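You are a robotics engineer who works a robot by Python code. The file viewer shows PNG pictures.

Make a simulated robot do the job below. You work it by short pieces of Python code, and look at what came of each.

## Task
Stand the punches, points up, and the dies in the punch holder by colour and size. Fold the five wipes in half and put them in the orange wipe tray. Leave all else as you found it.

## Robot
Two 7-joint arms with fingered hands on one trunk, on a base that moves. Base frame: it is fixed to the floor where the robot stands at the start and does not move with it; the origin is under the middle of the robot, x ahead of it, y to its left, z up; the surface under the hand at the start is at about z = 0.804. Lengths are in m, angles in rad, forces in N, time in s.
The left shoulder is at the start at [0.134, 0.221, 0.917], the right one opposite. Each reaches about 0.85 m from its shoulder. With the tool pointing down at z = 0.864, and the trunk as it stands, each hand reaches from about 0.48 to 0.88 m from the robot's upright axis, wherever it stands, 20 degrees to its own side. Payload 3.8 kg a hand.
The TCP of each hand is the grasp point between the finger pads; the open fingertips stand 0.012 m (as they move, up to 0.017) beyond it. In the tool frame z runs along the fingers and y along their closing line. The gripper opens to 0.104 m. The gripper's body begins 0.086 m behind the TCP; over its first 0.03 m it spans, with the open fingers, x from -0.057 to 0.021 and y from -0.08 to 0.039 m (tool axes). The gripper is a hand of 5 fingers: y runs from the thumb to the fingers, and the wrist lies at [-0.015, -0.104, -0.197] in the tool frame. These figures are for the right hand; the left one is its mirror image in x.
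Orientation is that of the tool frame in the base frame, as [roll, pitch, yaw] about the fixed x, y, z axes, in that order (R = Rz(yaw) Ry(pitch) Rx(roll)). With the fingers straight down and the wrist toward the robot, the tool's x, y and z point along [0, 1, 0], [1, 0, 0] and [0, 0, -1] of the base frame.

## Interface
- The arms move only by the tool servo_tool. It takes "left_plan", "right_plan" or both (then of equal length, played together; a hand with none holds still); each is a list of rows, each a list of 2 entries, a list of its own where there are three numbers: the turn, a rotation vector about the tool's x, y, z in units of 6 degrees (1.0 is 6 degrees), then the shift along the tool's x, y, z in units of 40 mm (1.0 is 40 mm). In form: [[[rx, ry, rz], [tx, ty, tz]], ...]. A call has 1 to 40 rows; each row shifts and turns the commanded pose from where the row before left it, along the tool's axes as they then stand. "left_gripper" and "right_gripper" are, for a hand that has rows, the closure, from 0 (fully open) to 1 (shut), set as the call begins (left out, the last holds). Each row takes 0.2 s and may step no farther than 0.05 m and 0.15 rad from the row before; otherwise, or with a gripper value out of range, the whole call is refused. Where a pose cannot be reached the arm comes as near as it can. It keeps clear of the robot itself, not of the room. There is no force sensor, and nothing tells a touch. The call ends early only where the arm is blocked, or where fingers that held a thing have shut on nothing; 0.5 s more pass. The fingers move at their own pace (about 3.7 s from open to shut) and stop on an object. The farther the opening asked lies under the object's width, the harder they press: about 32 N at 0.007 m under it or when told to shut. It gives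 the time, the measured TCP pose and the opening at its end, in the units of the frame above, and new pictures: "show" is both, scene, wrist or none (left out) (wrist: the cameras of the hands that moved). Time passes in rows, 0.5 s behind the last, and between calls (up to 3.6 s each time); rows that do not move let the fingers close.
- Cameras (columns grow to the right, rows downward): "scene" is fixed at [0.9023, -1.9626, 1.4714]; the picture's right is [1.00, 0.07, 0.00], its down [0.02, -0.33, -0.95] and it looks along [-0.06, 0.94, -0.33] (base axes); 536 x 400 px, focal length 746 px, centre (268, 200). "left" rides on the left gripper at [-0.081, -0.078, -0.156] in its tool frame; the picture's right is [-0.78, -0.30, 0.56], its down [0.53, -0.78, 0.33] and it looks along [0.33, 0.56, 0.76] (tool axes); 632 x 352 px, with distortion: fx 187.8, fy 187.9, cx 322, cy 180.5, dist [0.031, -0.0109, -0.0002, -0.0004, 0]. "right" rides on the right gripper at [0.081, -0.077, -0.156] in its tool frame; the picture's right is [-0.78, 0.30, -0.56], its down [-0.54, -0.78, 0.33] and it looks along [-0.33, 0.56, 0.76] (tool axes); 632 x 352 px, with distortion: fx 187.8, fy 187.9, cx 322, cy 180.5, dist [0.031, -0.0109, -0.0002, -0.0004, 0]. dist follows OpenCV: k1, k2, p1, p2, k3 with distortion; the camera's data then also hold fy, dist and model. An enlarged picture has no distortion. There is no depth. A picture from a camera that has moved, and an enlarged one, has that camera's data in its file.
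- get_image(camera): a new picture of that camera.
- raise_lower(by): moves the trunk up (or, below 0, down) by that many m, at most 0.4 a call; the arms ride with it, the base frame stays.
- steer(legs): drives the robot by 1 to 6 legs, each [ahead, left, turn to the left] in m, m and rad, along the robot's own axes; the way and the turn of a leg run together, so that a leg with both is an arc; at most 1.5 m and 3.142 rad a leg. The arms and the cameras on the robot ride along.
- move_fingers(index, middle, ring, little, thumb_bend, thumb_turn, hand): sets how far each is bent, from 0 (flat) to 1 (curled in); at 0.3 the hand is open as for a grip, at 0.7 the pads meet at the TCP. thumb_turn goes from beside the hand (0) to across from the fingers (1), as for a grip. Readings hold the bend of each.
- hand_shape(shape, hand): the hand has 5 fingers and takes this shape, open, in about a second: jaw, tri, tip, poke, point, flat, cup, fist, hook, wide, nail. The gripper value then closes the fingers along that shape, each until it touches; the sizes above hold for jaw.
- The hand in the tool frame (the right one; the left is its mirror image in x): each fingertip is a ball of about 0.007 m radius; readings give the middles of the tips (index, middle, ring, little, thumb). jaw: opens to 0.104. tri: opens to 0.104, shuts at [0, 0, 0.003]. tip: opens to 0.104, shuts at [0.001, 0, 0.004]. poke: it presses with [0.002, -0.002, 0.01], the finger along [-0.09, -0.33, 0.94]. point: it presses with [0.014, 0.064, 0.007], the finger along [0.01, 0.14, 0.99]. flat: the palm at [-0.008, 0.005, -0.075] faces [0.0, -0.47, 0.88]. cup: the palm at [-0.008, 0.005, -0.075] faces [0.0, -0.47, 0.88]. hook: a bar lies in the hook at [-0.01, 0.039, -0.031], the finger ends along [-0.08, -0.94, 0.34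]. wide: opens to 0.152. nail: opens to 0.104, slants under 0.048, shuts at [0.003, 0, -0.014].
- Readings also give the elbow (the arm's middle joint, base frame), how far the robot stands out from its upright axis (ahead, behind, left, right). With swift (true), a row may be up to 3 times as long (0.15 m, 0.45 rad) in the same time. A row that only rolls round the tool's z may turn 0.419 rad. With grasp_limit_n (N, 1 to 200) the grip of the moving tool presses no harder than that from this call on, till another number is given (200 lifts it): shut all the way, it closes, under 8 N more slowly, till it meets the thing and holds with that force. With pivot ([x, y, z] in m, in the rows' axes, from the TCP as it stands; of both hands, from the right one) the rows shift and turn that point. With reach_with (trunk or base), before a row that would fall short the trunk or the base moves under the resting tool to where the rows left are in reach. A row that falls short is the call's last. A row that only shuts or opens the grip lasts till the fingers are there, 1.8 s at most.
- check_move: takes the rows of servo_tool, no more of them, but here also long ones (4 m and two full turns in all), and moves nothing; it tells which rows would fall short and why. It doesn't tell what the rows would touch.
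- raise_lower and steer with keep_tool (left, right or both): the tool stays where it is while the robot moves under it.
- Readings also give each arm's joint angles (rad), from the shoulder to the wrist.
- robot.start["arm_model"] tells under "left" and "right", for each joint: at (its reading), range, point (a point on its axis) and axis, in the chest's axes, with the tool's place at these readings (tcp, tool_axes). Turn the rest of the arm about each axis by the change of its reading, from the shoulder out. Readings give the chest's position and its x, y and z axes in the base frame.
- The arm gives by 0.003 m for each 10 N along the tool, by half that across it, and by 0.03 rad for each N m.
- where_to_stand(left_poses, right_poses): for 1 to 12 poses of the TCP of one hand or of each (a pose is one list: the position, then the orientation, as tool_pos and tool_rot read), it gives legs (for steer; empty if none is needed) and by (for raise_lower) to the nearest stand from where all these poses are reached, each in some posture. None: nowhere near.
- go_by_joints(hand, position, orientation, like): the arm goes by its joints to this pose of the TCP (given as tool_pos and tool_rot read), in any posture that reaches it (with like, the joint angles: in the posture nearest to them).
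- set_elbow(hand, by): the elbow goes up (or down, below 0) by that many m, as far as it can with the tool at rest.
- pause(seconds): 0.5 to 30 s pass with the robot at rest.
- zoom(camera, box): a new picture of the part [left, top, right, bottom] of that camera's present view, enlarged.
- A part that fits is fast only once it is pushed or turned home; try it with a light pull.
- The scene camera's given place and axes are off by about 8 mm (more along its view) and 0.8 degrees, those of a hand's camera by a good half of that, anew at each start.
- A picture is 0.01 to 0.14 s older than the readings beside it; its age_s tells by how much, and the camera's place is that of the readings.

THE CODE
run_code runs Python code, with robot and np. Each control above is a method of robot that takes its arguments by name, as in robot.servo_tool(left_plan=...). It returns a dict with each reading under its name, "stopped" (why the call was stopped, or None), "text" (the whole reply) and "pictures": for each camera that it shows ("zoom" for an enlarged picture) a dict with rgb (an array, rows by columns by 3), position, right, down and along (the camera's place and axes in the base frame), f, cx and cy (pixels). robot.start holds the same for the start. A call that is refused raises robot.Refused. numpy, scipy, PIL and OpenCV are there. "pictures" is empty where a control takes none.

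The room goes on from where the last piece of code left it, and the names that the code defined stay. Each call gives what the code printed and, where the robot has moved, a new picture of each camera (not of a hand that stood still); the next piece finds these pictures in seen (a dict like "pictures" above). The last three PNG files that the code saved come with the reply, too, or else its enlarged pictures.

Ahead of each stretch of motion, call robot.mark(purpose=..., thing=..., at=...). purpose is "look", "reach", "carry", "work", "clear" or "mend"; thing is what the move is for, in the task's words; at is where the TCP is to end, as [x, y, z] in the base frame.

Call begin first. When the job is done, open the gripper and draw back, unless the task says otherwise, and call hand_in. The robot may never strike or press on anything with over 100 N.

Request:
begin()

```text
The code runs in /workdir/runs/start0.
time_s: 0.0
left_tool_pos: [0.4357, 0.4088, 0.9725]
left_tool_rot: [3.142, 0.005, 1.574]
left_gripper_width: 0.1037
left_shape: jaw
left_bend: [0.3, 0.3, 0.3, 0.3, 0.3, 0.97]
left_fingertips: [[-0.0061, 0.0583, 0.0027], [0.011, 0.059, 0.0038], [0.0284, 0.0593, 0.0004], [0.0423, 0.057, -0.0194], [-0.0006, -0.0585, 0.0019]]
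left_joint angles: [-0.752, 1.466, 2.091, 2.028, 1.705, -1.766, 0.38]
left_elbow: [0.125, 0.5139, 0.929]
right_tool_pos: [0.563, 0.0249, 1.0253]
right_tool_rot: [-3.14, -0.007, 1.565]
right_gripper_width: 0.1037
right_shape: jaw
right_bend: [0.3, 0.3, 0.3, 0.3, 0.3, 0.97]
right_fingertips: [[0.0061, 0.0585, 0.0028], [-0.0107, 0.0586, 0.0037], [-0.0287, 0.0594, 0.0002], [-0.043, 0.0572, -0.0185], [0.0002, -0.0596, 0.0023]]
right_joint angles: [2.663, 0.295, -1.415, 1.464, -1.595, 1.717, -1.967]
right_elbow: [0.3639, -0.2779, 1.0921]
trunk travel left (down, up): [-0.036, 0.421]
robot x, y, heading: [-0.0029, 0.0014, 0.004]
stands out: [0.64, 0.32, 0.58, 0.34]
chest position: [0.0989, 0.0002, 0.9348]
chest axes: [[0.8965, -0.0001, -0.443], [0.0, 1.0, -0.0001], [0.443, 0.0001, 0.8965]]
at 0 s; pictures: scene, right, left
```

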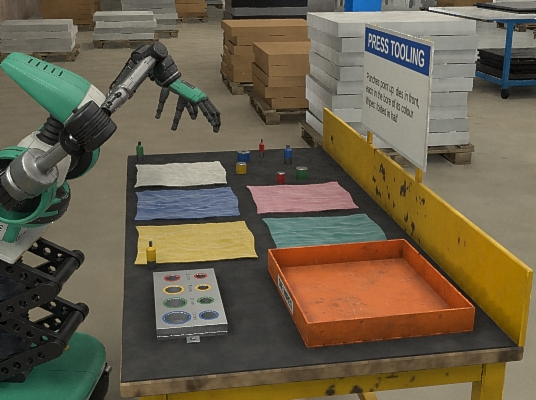

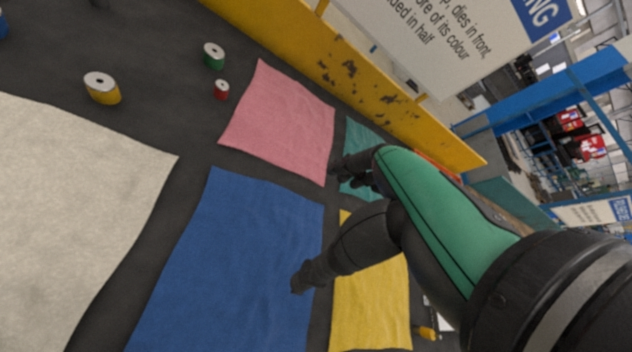

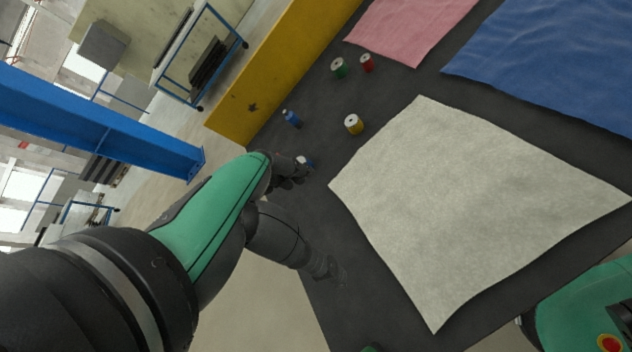

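```python
from PIL import Image
import json
print({k:(v if k not in('pictures','text') else None) for k,v in robot.start.items()})
for k,v in robot.start['pictures'].items():
    print(k,{a:b for a,b in v.items() if a!='rgb'})
z1=robot.zoom(camera='scene',box=[130,250,250,350])
z2=robot.zoom(camera='scene',box=[220,125,320,200])
z3=robot.zoom(camera='scene',box=[350,10,450,180])
```

```text
{'stopped': None, 'text': None, 'time_s': 0.0, 'left_tool_pos': [0.4357, 0.4088, 0.9725], 'left_tool_rot': [3.142, 0.005, 1.574], 'left_gripper_width': 0.1037, 'left_shape': 'jaw', 'left_bend': [0.3, 0.3, 0.3, 0.3, 0.3, 0.97], 'left_fingertips': [[-0.0061, 0.0583, 0.0027], [0.011, 0.059, 0.0038], [0.0284, 0.0593, 0.0004], [0.0423, 0.057, -0.0194], [-0.0006, -0.0585, 0.0019]], 'left_joint angles': [-0.752, 1.466, 2.091, 2.028, 1.705, -1.766, 0.38], 'left_elbow': [0.125, 0.5139, 0.929], 'right_tool_pos': [0.563, 0.0249, 1.0253], 'right_tool_rot': [-3.14, -0.007, 1.565], 'right_gripper_width': 0.1037, 'right_shape': 'jaw', 'right_bend': [0.3, 0.3, 0.3, 0.3, 0.3, 0.97], 'right_fingertips': [[0.0061, 0.0585, 0.0028], [-0.0107, 0.0586, 0.0037], [-0.0287, 0.0594, 0.0002], [-0.043, 0.0572, -0.0185], [0.0002, -0.0596, 0.0023]], 'right_joint angles': [2.663, 0.295, -1.415, 1.464, -1.595, 1.717, -1.967], 'right_elbow': [0.3639, -0.2779, 1.0921], 'trunk travel left (down, up)': [-0.036, 0.421], 'robot x, y, heading': [-0.0029, 0.0014, 0.004], 'stands out': [0.64, 0.32, 0.58, 0.34], 'chest position': [0.0989, 0.0002, 0.9348], 'chest axes': [[0.8965, -0.0001, -0.443], [0.0, 1.0, -0.0001], [0.443, 0.0001, 0.8965]], 'pictures': None, 'arm_model': {'left': {'at': [-0.75241, 1.4666, 2.09056, 2.02895, 1.70449, -1.76697, 0.38101], 'range': [[-1.15192, 2.96706], [-0.40143, 2.56563], [-2.56563, 2.56563],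 [0.03491, 2.51327], [-2.86234, 2.86234], [-2.00713, 2.00713], [-3.00197, 3.00197]], 'point': [[0.0396, 0.152, 0.0001], [0.0396, 0.221, 0.0002], [0.0333, 0.3081, -0.0065], [0.0255, 0.5141, 0.0067], [0.0512, 0.504, 0.1121], [0.1037, 0.4239, 0.3136], [0.1528, 0.4239, 0.2889]], 'axis': [[0.0001, -1.0, -0.0001], [0.7303, 0.0001, -0.6831], [0.0711, -0.9946, 0.0759], [0.9713, 0.0518, -0.2322], [-0.235, 0.3589, -0.9033], [-0.1657, -0.9305, -0.3266], [-0.8936, 0.0015, 0.4489]], 'slides': [False, False, False, False, False, False, False], 'tcp': [0.2848, 0.4084, 0.1832], 'tool_axes': [[-0.0013, 1.0, -0.006], [0.8963, 0.0039, 0.4435], [0.4435, -0.0048, -0.8963]]}, 'right': {'at': [2.6632, 0.29479, -1.41564, 1.46416, -1.59593, 1.7181, -1.96646], 'range': [[-1.15192, 2.96706], [-0.40143, 2.56563], [-2.56563, 2.56563], [0.03491, 2.51327], [-2.86234, 2.86234], [-2.00713, 2.00713], [-3.00197, 3.00197]], 'point': [[0.0396, -0.1522, 0.0001], [0.0396, -0.2212, 0.0001], [0.0781, -0.2467, 0.0745], [0.168, -0.2781, 0.2578], [0.1853, -0.1942, 0.3253], [0.1946, 0.0085, 0.4178], [0.2437, 0.0087, 0.393]], 'axis': [[0.0001, -1.0, -0.0001], [0.8879, 0.0001, -0.46], [0.4402, -0.2906, 0.8496], [-0.8979, -0.148, 0.4146], [0.0417, 0.909, 0.4146], [-0.4155, 0.3932, -0.8202], [0.8927, 0.0032, -0.4507]], 'slides': [False, False, False, False, False, False, False], 'tcp': [0.3754, 0.0245, 0.2871], 'tool_axes': [[0.0009, 1.0, 0.0089], [0.8972, -0.0048, 0.4416], [0.4416, 0.0075, -0.8972]]}}}
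scene {'position': array([ 0.9023, -1.9626,  1.4714]), 'right': array([0.9977, 0.068 , 0.    ]), 'down': array([ 0.0222, -0.3257, -0.9452]), 'along': array([-0.0643,  0.943 , -0.3264]), 'f': 746.4, 'cx': 268.0, 'cy': 200.0, 'age_s': 0.076}
right {'position': array([0.4862, 0.1051, 1.1809]), 'right': array([ 0.291 , -0.7815,  0.5519]), 'down': array([-0.7802, -0.5277, -0.3359]), 'along': array([ 0.5537, -0.3329, -0.7633]), 'f': 187.8, 'cx': 322.0, 'cy': 180.5, 'fy': 187.9, 'dist': array([ 0.031 , -0.0109, -0.0002, -0.0004,  0.    ]), 'model': 'radial', 'age_s': 0.031}
left {'position': array([0.3587, 0.3277, 1.1295]), 'right': array([-0.2931, -0.7802, -0.5527]), 'down': array([-0.7773,  0.5309, -0.3373]), 'along': array([ 0.5567,  0.3308, -0.762 ]), 'f': 187.8, 'cx': 322.0, 'cy': 180.5, 'fy': 187.9, 'dist': array([ 0.031 , -0.0109, -0.0002, -0.0004,  0.    ]), 'model': 'radial', 'age_s': 0.024}
at 0 s; pictures: 002_zoom.png, 003_zoom.png, 004_zoom.png
```

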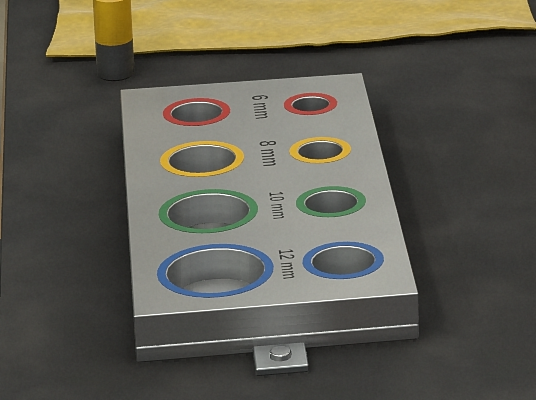

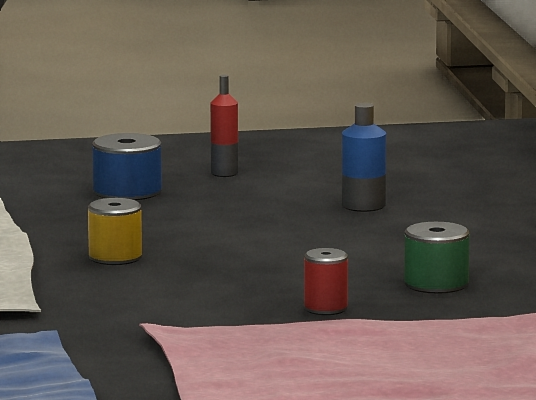

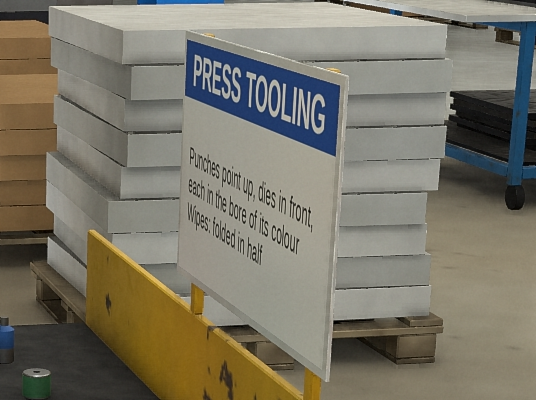

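```python
import cv2, os
def save(p,name,scale=1):
    im=Image.fromarray(p['rgb'] if isinstance(p,dict) else p)
    if scale!=1: im=im.resize((int(im.width*scale),int(im.height*scale)),Image.LANCZOS)
    im.save(name)
def zoom(cam,box):
    return robot.zoom(camera=cam,box=list(box))['pictures']['zoom']
Z={}
Z['a']=zoom('scene',[110,120,250,225])
Z['b']=zoom('scene',[120,205,270,290])
Z['c']=zoom('scene',[240,170,490,360])
for k in Z: print(k,{a:b for a,b in Z[k].items() if a!='rgb'},Z[k]['rgb'].shape)
```

```text
a {'position': array([ 0.9023, -1.9626,  1.4714]), 'right': array([0.9977, 0.068 , 0.    ]), 'down': array([ 0.0222, -0.3257, -0.9452]), 'along': array([-0.0643,  0.943 , -0.3264]), 'f': 2843.5, 'cx': 603.2, 'cy': 304.8, 'age_s': 0.076} (400, 536, 3)
b {'position': array([ 0.9023, -1.9626,  1.4714]), 'right': array([0.9977, 0.068 , 0.    ]), 'down': array([ 0.0222, -0.3257, -0.9452]), 'along': array([-0.0643,  0.943 , -0.3264]), 'f': 2667.2, 'cx': 528.9, 'cy': 30.3, 'age_s': 0.076} (400, 536, 3)
c {'position': array([ 0.9023, -1.9626,  1.4714]), 'right': array([0.9977, 0.068 , 0.    ]), 'down': array([ 0.0222, -0.3257, -0.9452]), 'along': array([-0.0643,  0.943 , -0.3264]), 'f': 1571.4, 'cx': 63.8, 'cy': 63.2, 'age_s': 0.076} (400, 536, 3)
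at 0 s; pictures: 005_zoom.png, 006_zoom.png, 007_zoom.png
```

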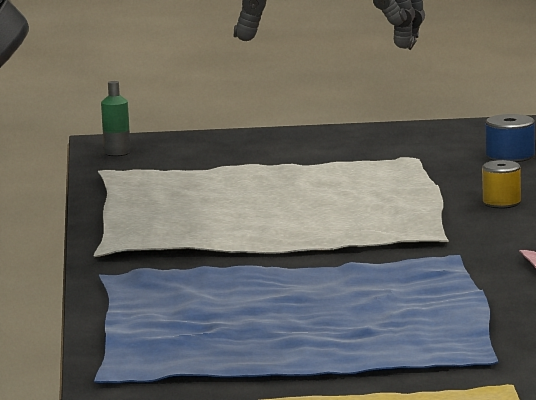

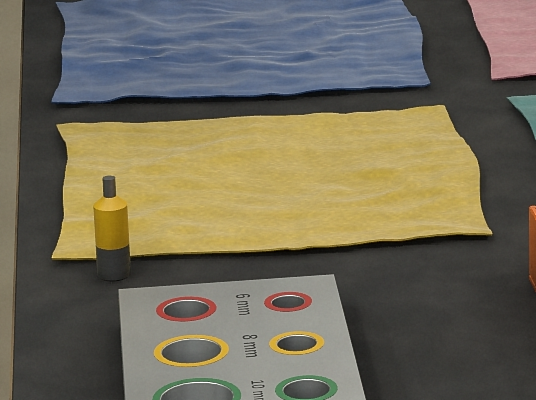

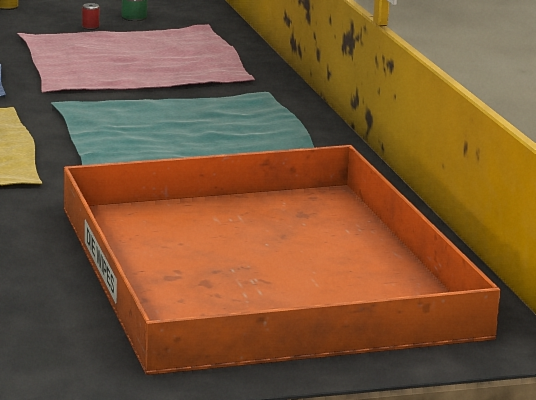

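```python
from scipy.spatial.transform import Rotation as Rot
np.set_printoptions(precision=4,suppress=True,linewidth=160)
TZ=0.804
def K(p): return np.array([[p['f'],0,p['cx']],[0,p.get('fy',p['f']),p['cy']],[0,0,1.]])
def ray(p,u,v):
    if 'dist' in p and p['dist'] is not None:
        n=cv2.undistortPoints(np.array([[[u,v]]],float),K(p),np.array(p['dist'],float))[0,0]
    else: n=[(u-p['cx'])/p['f'],(v-p['cy'])/p.get('fy',p['f'])]
    d=np.array(p['right'])*n[0]+np.array(p['down'])*n[1]+np.array(p['along'])
    return np.array(p['position']),d/np.linalg.norm(d)
def onz(p,u,v,z=TZ):
    o,d=ray(p,u,v); return o+d*(z-o[2])/d[2]
def proj(p,P):
    P=np.atleast_2d(P)-p['position']
    c=np.stack([P@p['right'],P@p['down'],P@p['along']],1)
    x=c[:,0]/c[:,2];y=c[:,1]/c[:,2]
    r2=x*x+y*y
    bad=c[:,2]<=0.001
    if 'dist' in p and p['dist'] is not None:
        k1,k2,p1,p2,k3=p['dist']
        bad|=r2>4.6
        s=1+k1*r2+k2*r2**2+k3*r2**3
        x,y=x*s+2*p1*x*y+p2*(r2+2*x*x), y*s+p1*(r2+2*y*y)+2*p2*x*y
    o=np.stack([p['f']*x+p['cx'],p.get('fy',p['f'])*y+p['cy']],1)
    o[bad]=-1000
    return o
def tri(*obs):
    A=np.zeros((3,3));b=np.zeros(3);R=[]
    for p,u,v in obs:
        o,d=ray(p,u,v);M=np.eye(3)-np.outer(d,d);A+=M;b+=M@o;R.append((M,o))
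    X=np.linalg.solve(A,b)
    return X,[round(float(np.linalg.norm(M@(X-o))),4) for M,o in R]
def topview(p,x0,x1,y0,y1,z=TZ,res=0.001,grid=0.05):
    # picture: up = +x, left = +y
    xs=np.arange(x1,x0,-res);ys=np.arange(y1,y0,-res)
    X,Y=np.meshgrid(xs,ys,indexing='ij')
    uv=proj(p,np.stack([X.ravel(),Y.ravel(),np.full(X.size,z)],1)).reshape(X.shape+(2,)).astype(np.float32)
    im=cv2.remap(np.ascontiguousarray(p['rgb']),uv[...,0]-0.5+0.0,uv[...,1]-0.5+0.0,cv2.INTER_CUBIC)
    if grid:
        ov=im.copy()
        for gx in np.arange(np.ceil(x0/grid)*grid,x1,grid):
            r=int(round((x1-gx)/res));cv2.line(ov,(0,r),(im.shape[1],r),(255,255,255),1)
        for gy in np.arange(np.ceil(y0/grid)*grid,y1,grid):
            c=int(round((y1-gy)/res));cv2.line(ov,(c,0),(c,im.shape[0]),(255,255,255),1)
        im=cv2.addWeighted(im,0.75,ov,0.25,0)
        for gx in np.arange(np.ceil(x0/grid)*grid,x1,grid):
            r=int(round((x1-gx)/res));cv2.putText(im,'%.2f'%gx,(2,r-2),0,0.35,(0,255,255),1)
        for gy in np.arange(np.ceil(y0/grid)*grid,y1,grid):
            c=int(round((y1-gy)/res));cv2.putText(im,'%.2f'%gy,(c+1,10),0,0.35,(0,255,255),1)
    return im
S0=robot.start['pictures']
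save(topview(S0['scene'],0.35,1.25,-0.9,0.7,res=0.0013),'t_scene.png')
save(topview(S0['left'],0.35,1.25,-0.3,0.8,res=0.0013),'t_left.png')
save(topview(S0['right'],0.35,1.25,-0.6,0.7,res=0.0013),'t_right.png')
```

```text
at 0 s; pictures: t_scene.png, t_left.png, t_right.png
```

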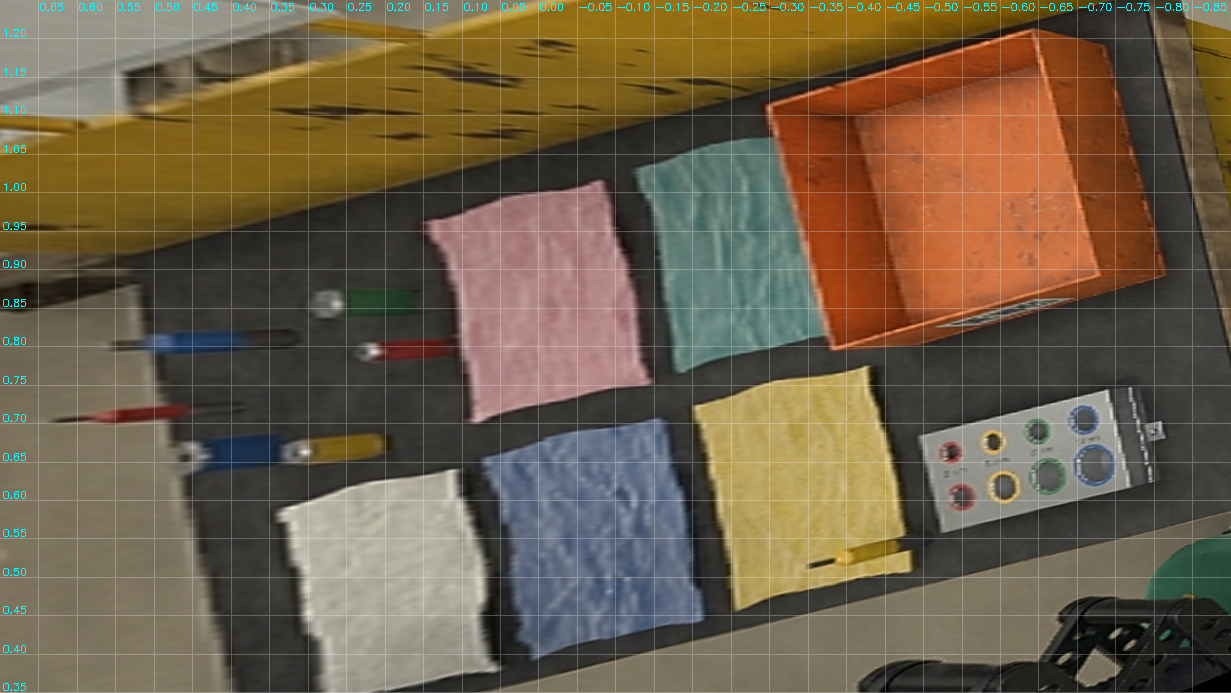

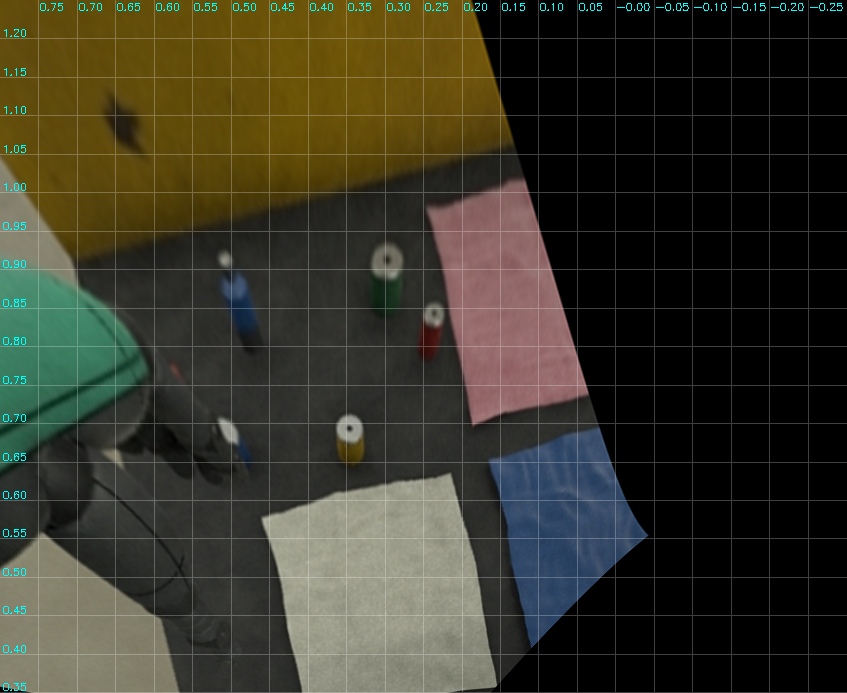

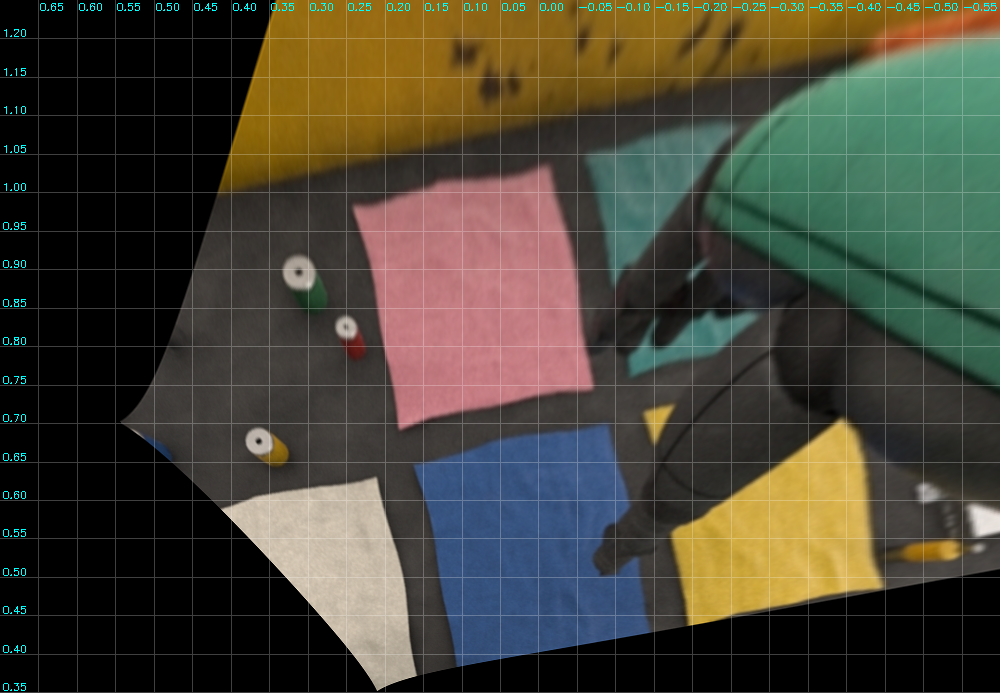

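```python
import time
t=time.time()
Z['L1']=zoom('left',[260,40,460,200])
Z['R1']=zoom('right',[60,30,260,190])
Z['R2']=zoom('right',[290,170,490,352])
print(time.time()-t)
for k in ['L1','R1','R2']: print(k,{a:b for a,b in Z[k].items() if a!='rgb'},Z[k]['rgb'].shape)
```

```text
3.176607608795166
L1 {'position': array([0.3587, 0.3277, 1.1295]), 'right': array([-0.2931, -0.7802, -0.5527]), 'down': array([-0.7773,  0.5309, -0.3373]), 'along': array([ 0.5567,  0.3308, -0.762 ]), 'f': 417.6, 'cx': 233.1, 'cy': 307.6, 'age_s': 0.024} (351, 632, 3)
R1 {'position': array([0.4862, 0.1051, 1.1809]), 'right': array([ 0.291 , -0.7815,  0.5519]), 'down': array([-0.7802, -0.5277, -0.3359]), 'along': array([ 0.5537, -0.3329, -0.7633]), 'f': 416.3, 'cx': 670.8, 'cy': 330.0, 'age_s': 0.031} (351, 632, 3)
R2 {'position': array([0.4862, 0.1051, 1.1809]), 'right': array([ 0.291 , -0.7815,  0.5519]), 'down': array([-0.7802, -0.5277, -0.3359]), 'along': array([ 0.5537, -0.3329, -0.7633]), 'f': 368.5, 'cx': 185.1, 'cy': 20.6, 'age_s': 0.031} (351, 632, 3)
at 0 s; pictures: 008_zoom.png, 009_zoom.png, 010_zoom.png
```

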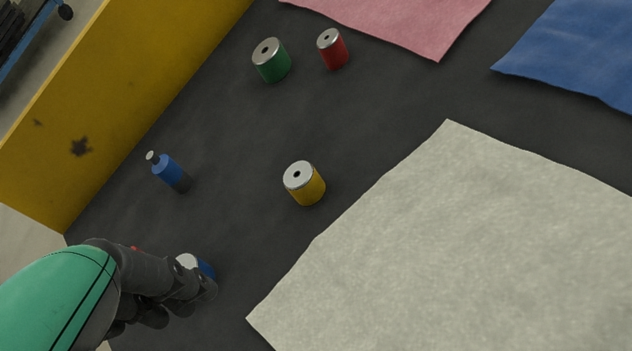

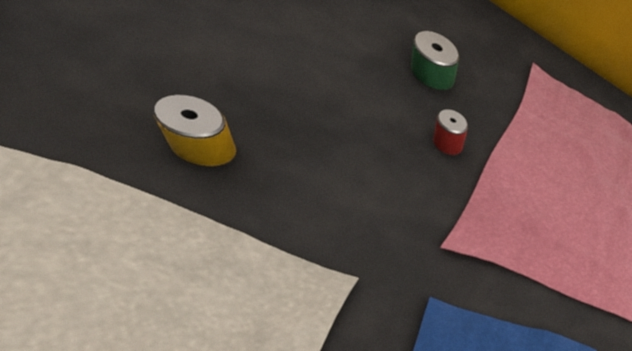

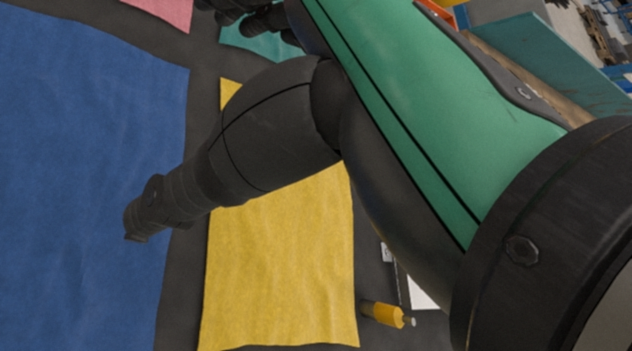

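```python
from scipy.optimize import least_squares
Z['z1']=z1['pictures']['zoom'];Z['z2']=z2['pictures']['zoom']
def corr(p,c):
    # c: rotvec in camera axes (3), shift in camera axes (3)
    M=np.stack([p['right'],p['down'],p['along']],1).astype(float)
    U,_,Vt=np.linalg.svd(M);M=U@Vt
    M2=M@Rot.from_rotvec(c[:3]).as_matrix()
    q=dict(p);q['position']=np.array(p['position'])+M@c[3:6]
    q['right'],q['down'],q['along']=M2.T
    return q
feat={
'ydie':[('z2',114.5,205),('L1',297,173),('R1',189,114.5)],
'gdie':[('z2',437,229.5),('L1',265.5,48),('R1',437,47)],
'rdie':[('z2',326,254),('L1',327.5,37),('R1',453,120.5)],
'bpunch':[('z2',364,105),('L1',150,155)],
'c_pinkNL':[('z2',139,323),('L1',439,62),('R1',441,247)],
'c_whFR':[('z2',40,311),('L1',448,119),('R1',358,278)],
'c_blFL':[('z2',58,331),('L1',491,68),('R1',429,297)],
'c_whFL':[('a',418,158),('L1',246,319)],
'c_pinkFL':[('c',210,25),('L1',279,1),('R1',533,64)],
'c_yNR':[('b',52,258),('R2',359,347)],
'c_yFL':[('b',443,105),('R2',220,77)],
'c_blFR':[('b',430,85),('R2',189,69)],
'c_pinkNR':[('b',491,79),('R2',189,33)],
'c_tealNL':[('b',507,97),('R2',220,41)],
'ypunch':[('b',109,178),('R2',413,322)],
'c_whNL':[('a',98,170),('L0',434,334)],
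'c_whNR':[('a',93,256),('L0',631,200)],
}
Z['L0']=S0['left'];Z['R0']=S0['right']
def cam_of(k): return {'L':1,'R':2}.get(k[0],0)
names=list(feat)
X0=np.array([tri(*[(Z[k],u,v) for k,u,v in feat[n]])[0] for n in names])
def res(x):
    C=x[:18].reshape(3,6);tz=x[18];P=x[19:].reshape(-1,3);r=[]
    for i,n in enumerate(names):
        for k,u,v in feat[n]:
            r+=list((proj(corr(Z[k],C[cam_of(k)]),P[i])[0]-[u+.5,v+.5])/1.2)
        if n.startswith('c_'): r.append((P[i,2]-tz-0.003)/0.0015)
    r+=list(C[0,:3]/0.012)+list(C[0,3:]/0.008)
    for j in(1,2): r+=list(C[j,:3]/0.008)+list(C[j,3:]/0.004)
    r.append((tz-0.804)/0.002)
    return np.array(r)
sol=least_squares(res,np.r_[np.zeros(18),0.804,X0.ravel()])
C=sol.x[:18].reshape(3,6);print(C,sol.x[18],np.sqrt(np.mean(sol.fun**2)))
PT=dict(zip(names,sol.x[19:].reshape(-1,3)))
for n in names: print(n,PT[n])
CS=C[0].copy();CL=C[1].copy();CR=C[2].copy()
save(topview(corr(S0['scene'],CS),0.25,1.25,-0.9,0.7,z=0.806,res=0.0013),'t_scene.png')
```

```text
[[ 0.0137  0.0001  0.0014 -0.0021 -0.0035 -0.0034]
 [ 0.      0.0046  0.0056  0.0007  0.0007 -0.0043]
 [ 0.002  -0.0039 -0.0066 -0.0046 -0.0015  0.0068]] 0.8048675152110835 0.42617310288912863
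ydie [0.6577 0.3404 0.8353]
gdie [0.8531 0.2938 0.8365]
rdie [0.7905 0.2395 0.8358]
bpunch [0.8023 0.4687 0.8669]
c_pinkNL [0.6873 0.1828 0.8091]
c_whFR [0.6273 0.2114 0.8069]
c_blFL [0.6428 0.1638 0.8094]
c_whFL [0.5708 0.4565 0.8078]
c_pinkFL [0.9646 0.2413 0.8079]
c_yNR [ 0.4925 -0.4273  0.8082]
c_yFL [ 0.7119 -0.1258  0.8077]
c_blFR [ 0.6976 -0.0798  0.8071]
c_pinkNR [ 0.7424 -0.063   0.807 ]
c_tealNL [ 0.7581 -0.1089  0.8088]
ypunch [ 0.5348 -0.4396  0.8686]
c_whNL [0.2972 0.3977 0.8083]
c_whNR [0.3514 0.155  0.8067]
at 0 s; pictures: t_scene.png
```

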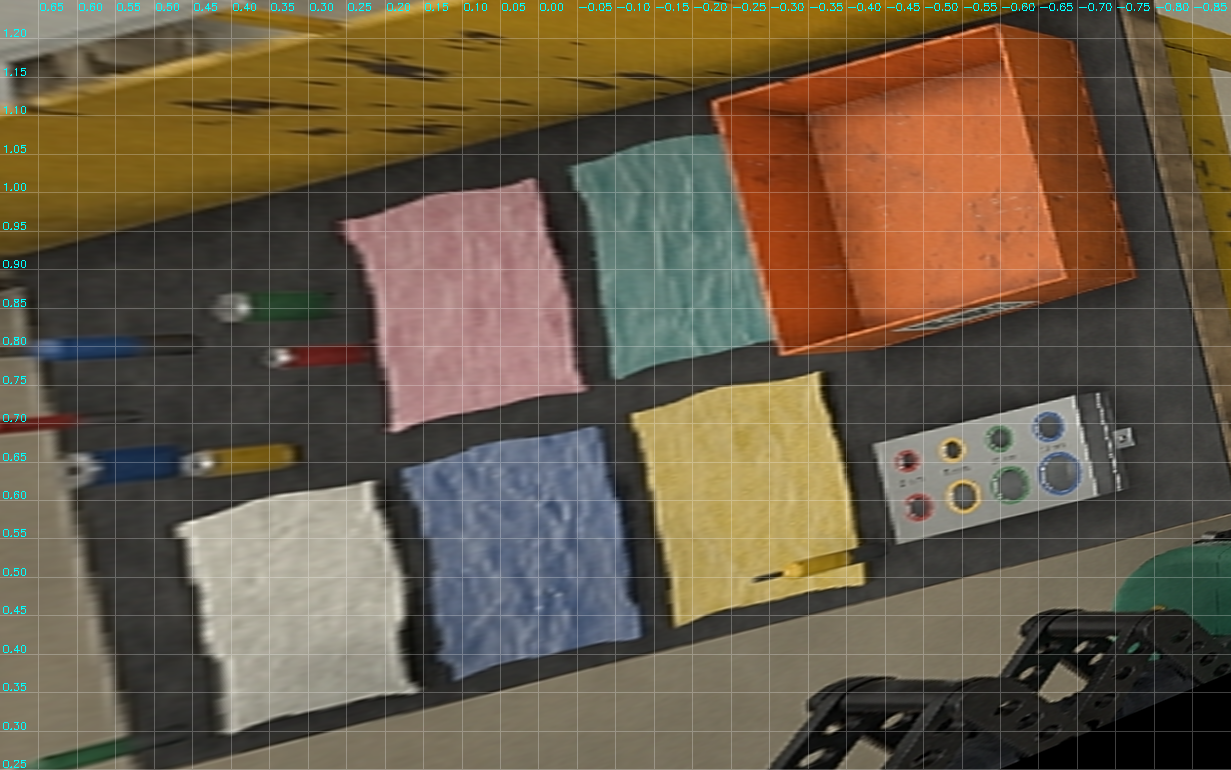

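```python
def szoom(box): return corr(zoom('scene',box),CS)
Z['h']=szoom([145,262,235,346])
Z['t1']=szoom([230,130,315,190])
Z['g']=szoom([110,130,190,190])
save(Z['h'],'h.png',2);save(Z['t1'],'t1.png',2);save(Z['g'],'g.png',2)
for k in['h','t1','g']:print(Z[k]['f'])
```

```text
3554.3
4706.8
4976.1
at 0 s; pictures: h.png, t1.png, g.png
```

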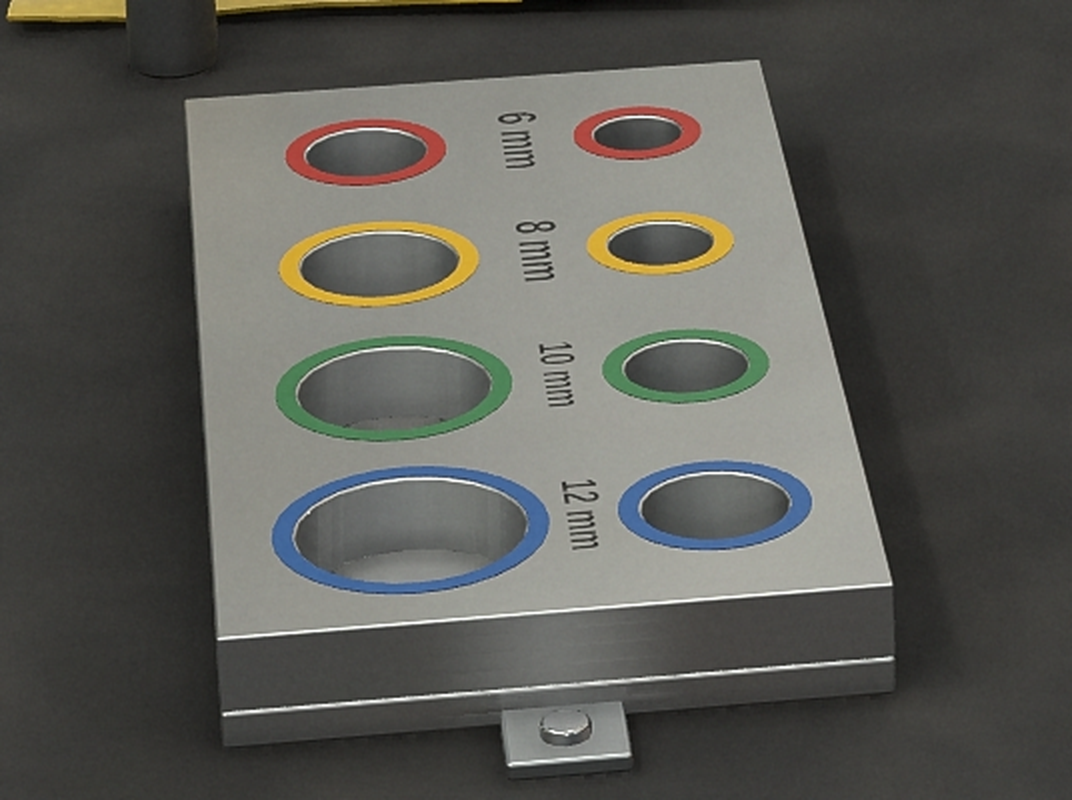

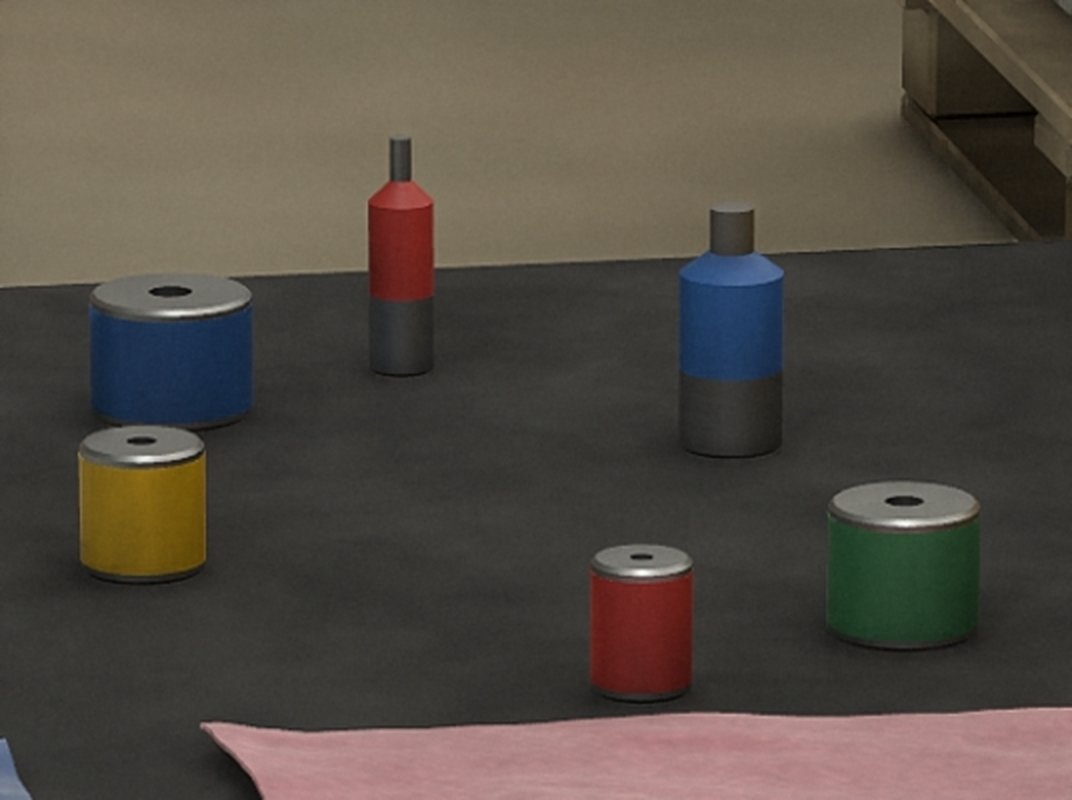

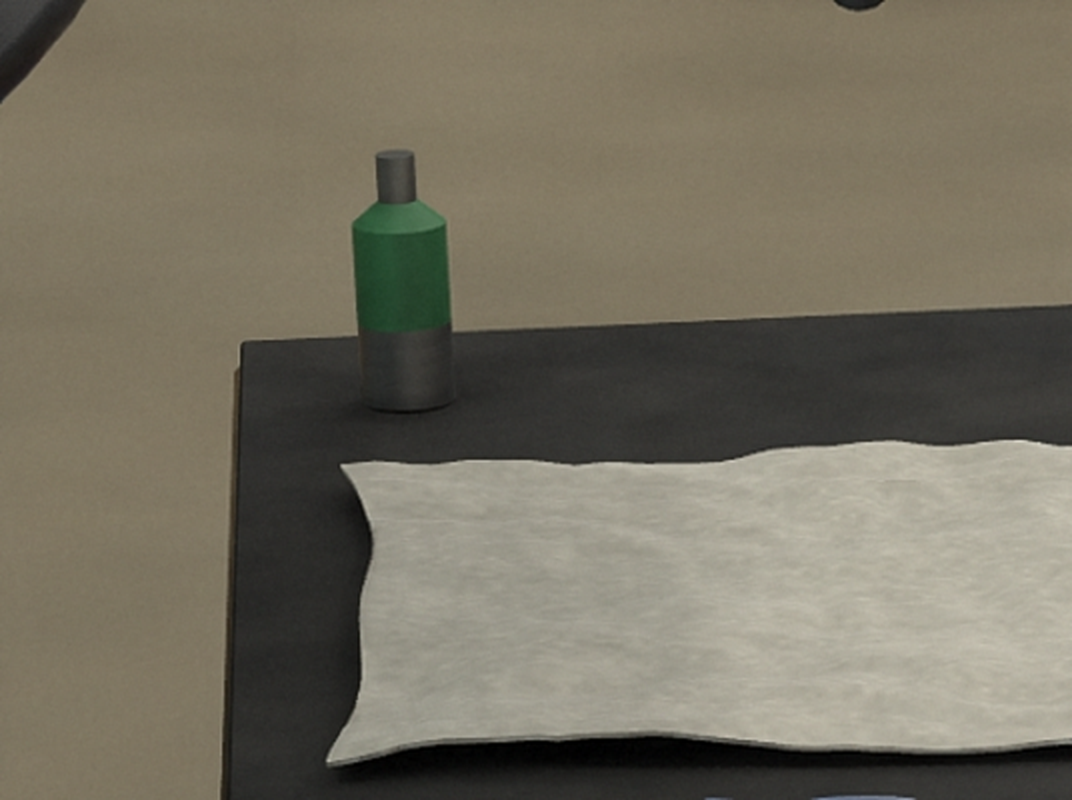

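```python
def zat(p,u,v,xy):
    o,d=ray(p,u,v); t=np.dot(np.array(xy)-o[:2],d[:2])/np.dot(d[:2],d[:2]); return (o+t*d)[2]
def width(p,P,du): return du*np.dot(P-p['position'],p['along'])/p['f']
TZ=0.8045
tools={}
for n,k,ub,vb,du,ut,vt in [('bdie','t1',172,430,162,170,291),('ydie','t1',143,584,126,142,440),('rdie','t1',641,701,102,641,557),('gdie','t1',902,649,151,904,501),
   ('rpunch','t1',402,375,64,400,138),('bpunch','t1',730,457,103,732,207),('gpunch','g',408,411,94,395,153),('ypunch','b',226,560,68,218,356)]:
    p=Z[k];F=onz(p,ub/2,vb/2,TZ);d=width(p,F,du/2)
    h=F[:2]-p['position'][:2];h/=np.linalg.norm(h)
    c=F[:2]+h*(d/2-0.001)
    zt=zat(p,ut/2,vt/2,c)
    tools[n]=dict(xy=c,d=d,h=zt-TZ);print(n,c,round(d,4),round(zt-TZ,4))
p=Z['h']
A=onz(p,225/2,746/2,TZ);B=onz(p,893/2,690/2,TZ);print(A,B,np.linalg.norm(A-B),np.degrees(np.arctan2(*(B-A)[1::-1])))
hz=zat(p,218/2,638/2,A[:2]);print(hz,zat(p,891/2,584/2,B[:2]),zat(p,223/2,715/2,A[:2]))
cs=[onz(p,u/2,v/2,hz) for u,v in[(218,638),(891,584),(760,60),(185,100)]];print(cs,[np.linalg.norm(cs[i]-cs[i-1]) for i in range(4)])
print(np.degrees(np.arctan2(*(cs[3]-cs[0])[1::-1])),np.degrees(np.arctan2(*(cs[2]-cs[1])[1::-1])))
bores={}
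for n,u,v,di,do in[('rdie',366,152,124,161),('ydie',379,263.5,162,201),('gdie',394,387.5,196,237),('bdie',411,529,236,278),('rpunch',637.5,132.5,92,128),('ypunch',660.5,242.5,108,148),('gpunch',686,366,126,167),('bpunch',715,505,152,194)]:
    P=onz(p,u/2,v/2,hz);bores[n]=P;print(n,P,round(width(p,P,di/2),4),round(width(p,P,do/2),4))
# tray
p=corr(Z['c'],CS)
A=onz(p,146,374,TZ);B=onz(p,496,339,TZ);tz_=zat(p,147,321,A[:2]);print('tray',A,B,tz_,zat(p,499,289,B[:2]))
trayc=[onz(p,u,v,tz_) for u,v in[(147,321),(499,289),(350,146),(64,167)]];print(trayc,[np.linalg.norm(trayc[i]-trayc[i-1]) for i in range(4)])
p=corr(S0['scene'],CS)
print('table',[onz(p,u,v,TZ) for u,v in[(121,383),(523,346),(128,155.5),(323,148)]])
```

```text
bdie [0.6503 0.4851] 0.0435 0.0331
ydie [0.658  0.3324] 0.032 0.0337
rdie [0.7902 0.2357] 0.0248 0.0332
gdie [0.8527 0.2901] 0.0374 0.0331
rpunch [0.7092 0.5327] 0.0176 0.0648
bpunch [0.8025 0.4595] 0.0274 0.0651
gpunch [0.2959 0.473 ] 0.0241 0.0651
ypunch [ 0.55   -0.5039] 0.0205 0.0625
[ 0.6155 -0.7655  0.8045] [ 0.7409 -0.735   0.8045] 0.12901764667229773 13.643507686549812
0.827680678572061 0.8275145417772034 0.8111790219463134
[array([ 0.6153, -0.7655,  0.8277]), array([ 0.7409, -0.7354,  0.8277]), array([ 0.6809, -0.485 ,  0.8277]), array([ 0.5549, -0.5156,  0.8277])] [np.float64(0.25709122697738956), np.float64(0.12924428442880206), np.float64(0.2575009761771959), np.float64(0.12965789935213232)]
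103.57535658102425 103.48335085843502
rdie [ 0.6009 -0.541   0.8277] 0.0274 0.0356
ydie [ 0.6146 -0.5979  0.8277] 0.0346 0.0429
gdie [ 0.6288 -0.6567  0.8277] 0.0403 0.0487
bdie [ 0.6438 -0.7186  0.8277] 0.0465 0.0548
rpunch [ 0.6592 -0.5267  0.8277] 0.0205 0.0285
ypunch [ 0.673  -0.5836  0.8277] 0.0232 0.0318
gpunch [ 0.6872 -0.6429  0.8277] 0.026 0.0345
bpunch [ 0.7021 -0.7045  0.8277] 0.0301 0.0385
tray [ 0.8891 -0.7743  0.8045] [ 1.1985 -0.6918  0.8045] 0.854784571138081 0.853435176125488
[array([ 0.8892, -0.7743,  0.8548]), array([ 1.1964, -0.6943,  0.8548]), array([ 1.1022, -0.3543,  0.8548]), array([ 0.7962, -0.4348,  0.8548])] [np.float64(0.3519451099411075), np.float64(0.3174709563884955), np.float64(0.352749227989366), np.float64(0.3164366263231269)]
table [array([ 0.5854, -0.9106,  0.8045]), array([ 1.2769, -0.7431,  0.8045]), array([0.2389, 0.5294, 0.8045]), array([0.921 , 0.6787, 0.8045])]
at 0 s; pictures: none, as the robot has not moved
```

```python
TH=np.radians(13.55)
EA=np.array([np.cos(TH),np.sin(TH),0]);EB=np.array([-np.sin(TH),np.cos(TH),0]);EZ=np.array([0,0,1.])
def T2B(a,b,z=0): return a*EA+b*EB+z*EZ
def B2T(P): P=np.array(P,float);return np.array([P[:2]@EA[:2],P[:2]@EB[:2],P[2] if len(P)>2 else 0])
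Z['base']=szoom([0,200,268,400]);Z['leg']=szoom([268,250,536,400])
Z['L2']=zoom('left',[380,180,632,352])
save(Z['base'],'a.png',1.5);save(Z['leg'],'b.png',1.5);save(Z['L2'],'c.png',1.5)
r=robot.check_move(left_plan=[[[0,0,5],[1,0,0]]])
print(r['text'])
```

```text
every row is in reach
left fingertips at the last pose, as now bent (base frame): [[0.482, 0.414, 0.97], [0.492, 0.429, 0.969], [0.501, 0.443, 0.973], [0.506, 0.458, 0.992], [0.384, 0.478, 0.971]]
at 0 s; pictures: scene, a.png, b.png, c.png
```

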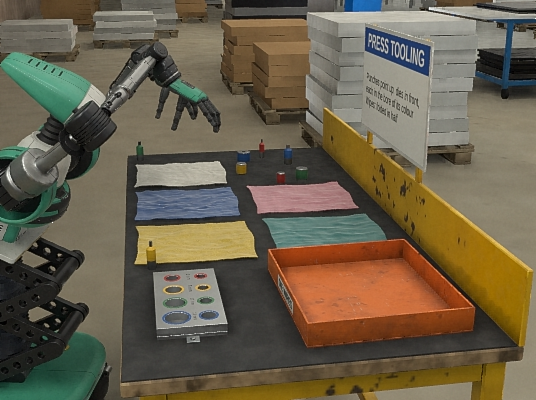

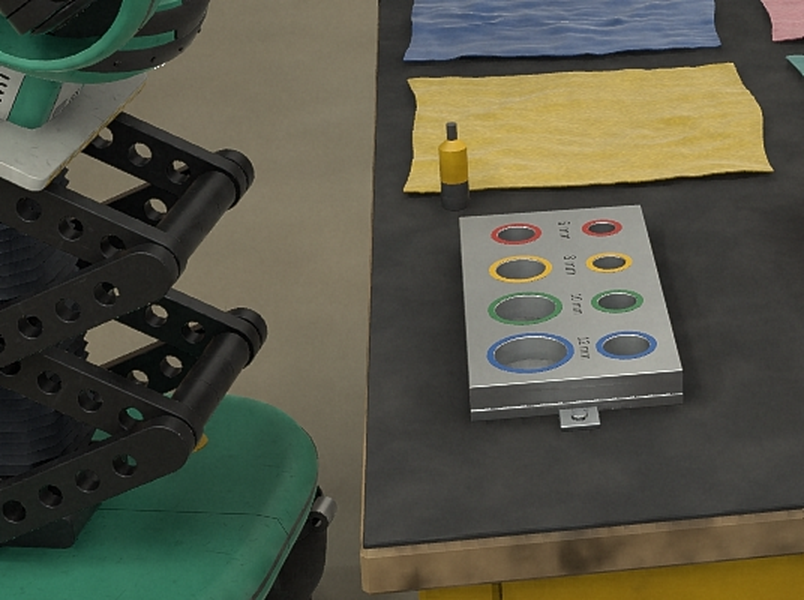

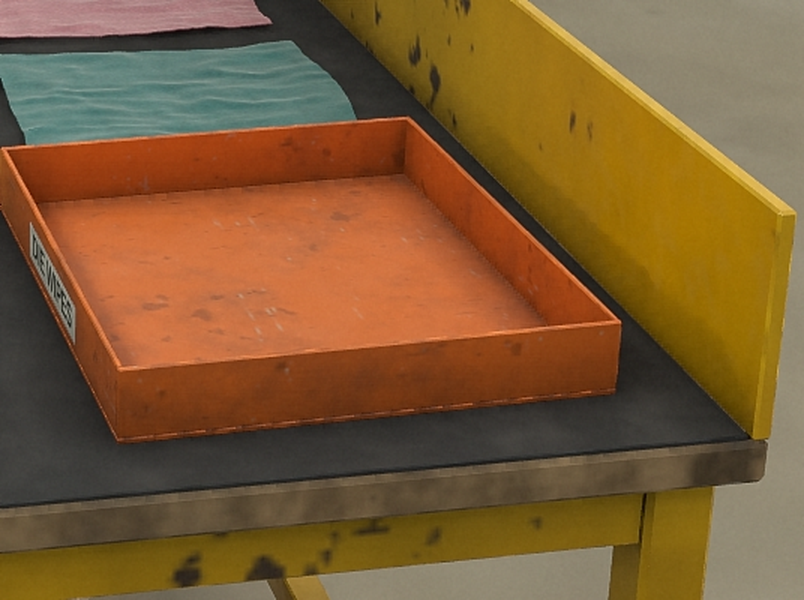

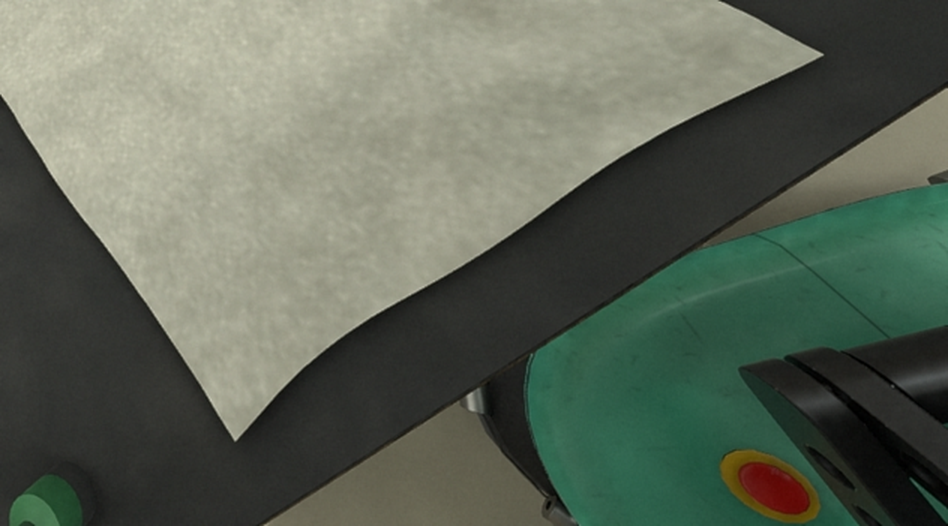

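```python
AM=robot.start['arm_model']
ST={k:v for k,v in robot.start.items() if k not in('pictures','text','arm_model')}
def upd(r):
    for k,v in r.items():
        if k not in('pictures','text'): ST[k]=v
    return r
def orth(M): U,_,Vt=np.linalg.svd(np.array(M,float));return U@Vt
def fk_chest(h,q,full=False):
    m=AM[h];R=np.eye(3);t=np.zeros(3);pts=[];axs=[]
    for i in range(7):
        w=np.array(m['axis'][i]);w=w/np.linalg.norm(w);p=np.array(m['point'][i])
        pts.append(R@p+t);axs.append(R@w)
        Ri=Rot.from_rotvec(w*(q[i]-m['at'][i])).as_matrix()
        t=R@(p-Ri@p)+t;R=R@Ri
    P=R@np.array(m['tcp'])+t;Rt=R@orth(np.array(m['tool_axes']).T)
    return (P,Rt,np.array(pts),np.array(axs)) if full else (P,Rt)
CH0=(np.array(ST['chest position']),orth(np.array(ST['chest axes']).T))
B0=np.array(ST['robot x, y, heading'])
def Rz(a): return Rot.from_euler('z',a).as_matrix()
CHR=(Rz(-0.0)@(CH0[0]-[B0[0],B0[1],0]),CH0[1])
def chest_at(x,y,hd): return (Rz(hd)@CHR[0]+[x,y,0],Rz(hd)@CHR[1])
def chest_now(): return (np.array(ST['chest position']),orth(np.array(ST['chest axes']).T))
def ik(h,P,R,q0,ch,it=60,wc=0.02):
    lo,hi=np.array(AM[h]['range']).T;mid=(lo+hi)/2;q=np.array(q0,float)
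    Pc=ch[1].T@(P-ch[0]);Rc=ch[1].T@R
    for k in range(it):
        p,r,pts,axs=fk_chest(h,q,True)
        e=np.r_[Pc-p,0.3*Rot.from_matrix(Rc@r.T).as_rotvec()]
        J=np.vstack([np.cross(axs,p-pts).T,0.3*axs.T])
        Ji=J.T@np.linalg.inv(J@J.T+1e-4*np.eye(6))
        g=-((q-mid)/(hi-lo)*2)**5*(wc*10 if k<it-10 else 0)
        dq=Ji@e+(np.eye(7)-Ji@J)@g
        dq*=min(1,0.3/max(1e-9,np.abs(dq).max()))
        q=np.clip(q+dq,lo,hi)
    p,r,pts,axs=fk_chest(h,q,True)
    err=np.linalg.norm(Pc-p)+0.3*np.linalg.norm(Rot.from_matrix(Rc@r.T).as_rotvec())
    return q,err,float(np.min(np.minimum(q-lo,hi-q))),ch[0]+ch[1]@pts[3]
RD=np.array([[0,1,0],[1,0,0],[0,0,-1.]]).T
def Rtool(yaw=0,pitch=0,roll=0):
    # yaw (deg) to the left of the bench's depth axis; pitch>0: fingers point away from robot; roll about the tool's y
    return Rz(TH+np.radians(yaw))@RD@Rot.from_euler('x',-np.radians(pitch)).as_matrix()@Rot.from_euler('y',np.radians(roll)).as_matrix()
def pose(h): return np.array(ST[h+'_tool_pos']),Rot.from_euler('xyz',ST[h+'_tool_rot']).as_matrix()
def stand(a,b,hd=0): P=T2B(a,b);return chest_at(P[0],P[1],TH+np.radians(hd))
print(Rtool(0,20)[:,2])
for h in('left','right'):
    print(h)
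    s=1 if h=='left' else -1
    for fa in(0.42,0.46,0.5,0.55,0.65,0.75,0.85,0.9):
        row=[]
        for fb in(-0.2,-0.1,0,0.1,0.2,0.35,0.5):
            q,e,m,el=ik(h,T2B(fa,s*fb,0.84),Rtool(),ST[h+'_joint angles'],stand(0,0))
            row.append('%5.2f'%m if e<0.002 else '  -  ')
        print(fa,' '.join(row))
```

```text
[ 0.3325  0.0801 -0.9397]
left
0.42   -     -     -     -     -    0.03  0.42
0.46   -     -     -    0.07   -    0.14  0.47
0.5   -     -     -    0.19  0.12  0.25  0.54
0.55   -     -     -    0.23  0.30  0.41  0.66
0.65   -     -     -    0.09  0.32  0.61  0.71
0.75   -     -     -     -    0.09  0.29  0.31
0.85   -     -     -     -     -     -     -  
0.9   -     -     -     -     -     -     -  
right
0.42  0.21  0.36  0.17   -     -    0.03   -  
0.46  0.23  0.39  0.27  0.07   -    0.13   -  
0.5  0.23  0.43  0.38  0.20  0.12  0.25   -  
0.55  0.22  0.48  0.46  0.36  0.30  0.41   -  
0.65  0.09  0.48  0.58  0.59  0.62  0.35   -  
0.75   -    0.22  0.60  0.69  0.54  0.19   -  
0.85   -     -     -     -    0.07   -     -  
0.9   -     -     -     -     -     -     -
at 0 s; pictures: none, as the robot has not moved
```

```python
rng=np.random.default_rng(0)
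def ikall(h,P,R,ch,n=25):
    lo,hi=np.array(AM[h]['range']).T;out=[]
    for i in range(n):
        q,e,m,el=ik(h,P,R,lo+(hi-lo)*rng.uniform(0.1,0.9,7),ch,it=70)
        if e<0.002 and all(np.abs(q-o[0]).max()>0.5 for o in out): out.append((q,m,el))
    return sorted(out,key=lambda o:-o[1])
for h,fa,fb in[('left',0.7,0.1),('left',0.82,0.2),('left',0.5,0.0),('right',0.7,-0.1),('right',0.82,-0.2),('right',0.5,0)]:
    print(h,fa,fb)
    for q,m,el in ikall(h,T2B(fa,fb,0.84),Rtool(),stand(0,0)): print('  ',q.round(2),round(m,2),B2T(el).round(2))
def p6(P,R): return list(map(float,np.r_[P,Rot.from_matrix(R).as_euler('xyz')]))
print(robot.where_to_stand(left_poses=[p6(T2B(0.719,0.177,0.83),Rtool())],right_poses=[p6(T2B(0.898,0.086,0.83),Rtool())])['text'])
```

```text
left 0.7 0.1
   [ 2.25  0.61 -1.52  1.55 -1.92  1.37 -2.17] 0.64 [0.39 0.36 0.97]
   [ 1.88  0.51 -1.01  1.55  0.89 -1.63  0.82] 0.38 [0.4  0.34 0.89]
   [ 1.5   0.06 -0.35  1.55  0.2  -1.9   0.37] 0.11 [0.4  0.23 0.79]
   [-0.61  2.57  1.25  1.55  1.45 -1.17  1.02] 0.0 [0.37 0.36 1.03]
left 0.82 0.2
   [ 1.94  0.33 -0.82  0.84  0.78 -1.4   0.31] 0.61 [0.42 0.29 0.91]
left 0.5 0.0
   [ 2.37  0.53 -1.49  2.14  1.31 -1.65  1.59] 0.36 [0.39 0.34 1.01]
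right 0.7 -0.1
   [ 2.28  0.6  -1.57  1.55 -1.89  1.35 -2.16] 0.66 [ 0.39 -0.36  0.98]
   [ 1.95  0.54 -1.12  1.55  0.96 -1.58  0.86] 0.43 [ 0.4  -0.35  0.91]
   [ 1.6   0.24 -0.56  1.55  0.46 -1.84  0.56] 0.17 [ 0.41 -0.28  0.82]
right 0.82 -0.2
   [ 2.08  0.41 -1.21  0.84  1.09 -1.29  0.4 ] 0.72 [ 0.42 -0.31  0.94]
   [ 1.84  0.21 -0.49  0.84  0.47 -1.48  0.21] 0.53 [ 0.43 -0.27  0.89]
   [ 1.79 -0.02  0.02  0.84 -0.03 -1.52  0.  ] 0.38 [ 0.43 -0.22  0.88]
   [ 2.19  0.43 -1.48  0.84 -1.83  1.2  -2.7 ] 0.3 [ 0.41 -0.32  0.97]
right 0.5 0
   [ 2.44  0.53 -1.55  2.14 -1.79  1.6  -1.54] 0.38 [ 0.38 -0.34  1.02]
   [ 2.39  0.53 -1.51  2.13  1.32 -1.63  1.59] 0.37 [ 0.39 -0.34  1.01]
legs: [[0.225, 0.15, 0.0], [0.0, 0.0, 0.262]]
by: 0.1
at 0 s; pictures: scene
```

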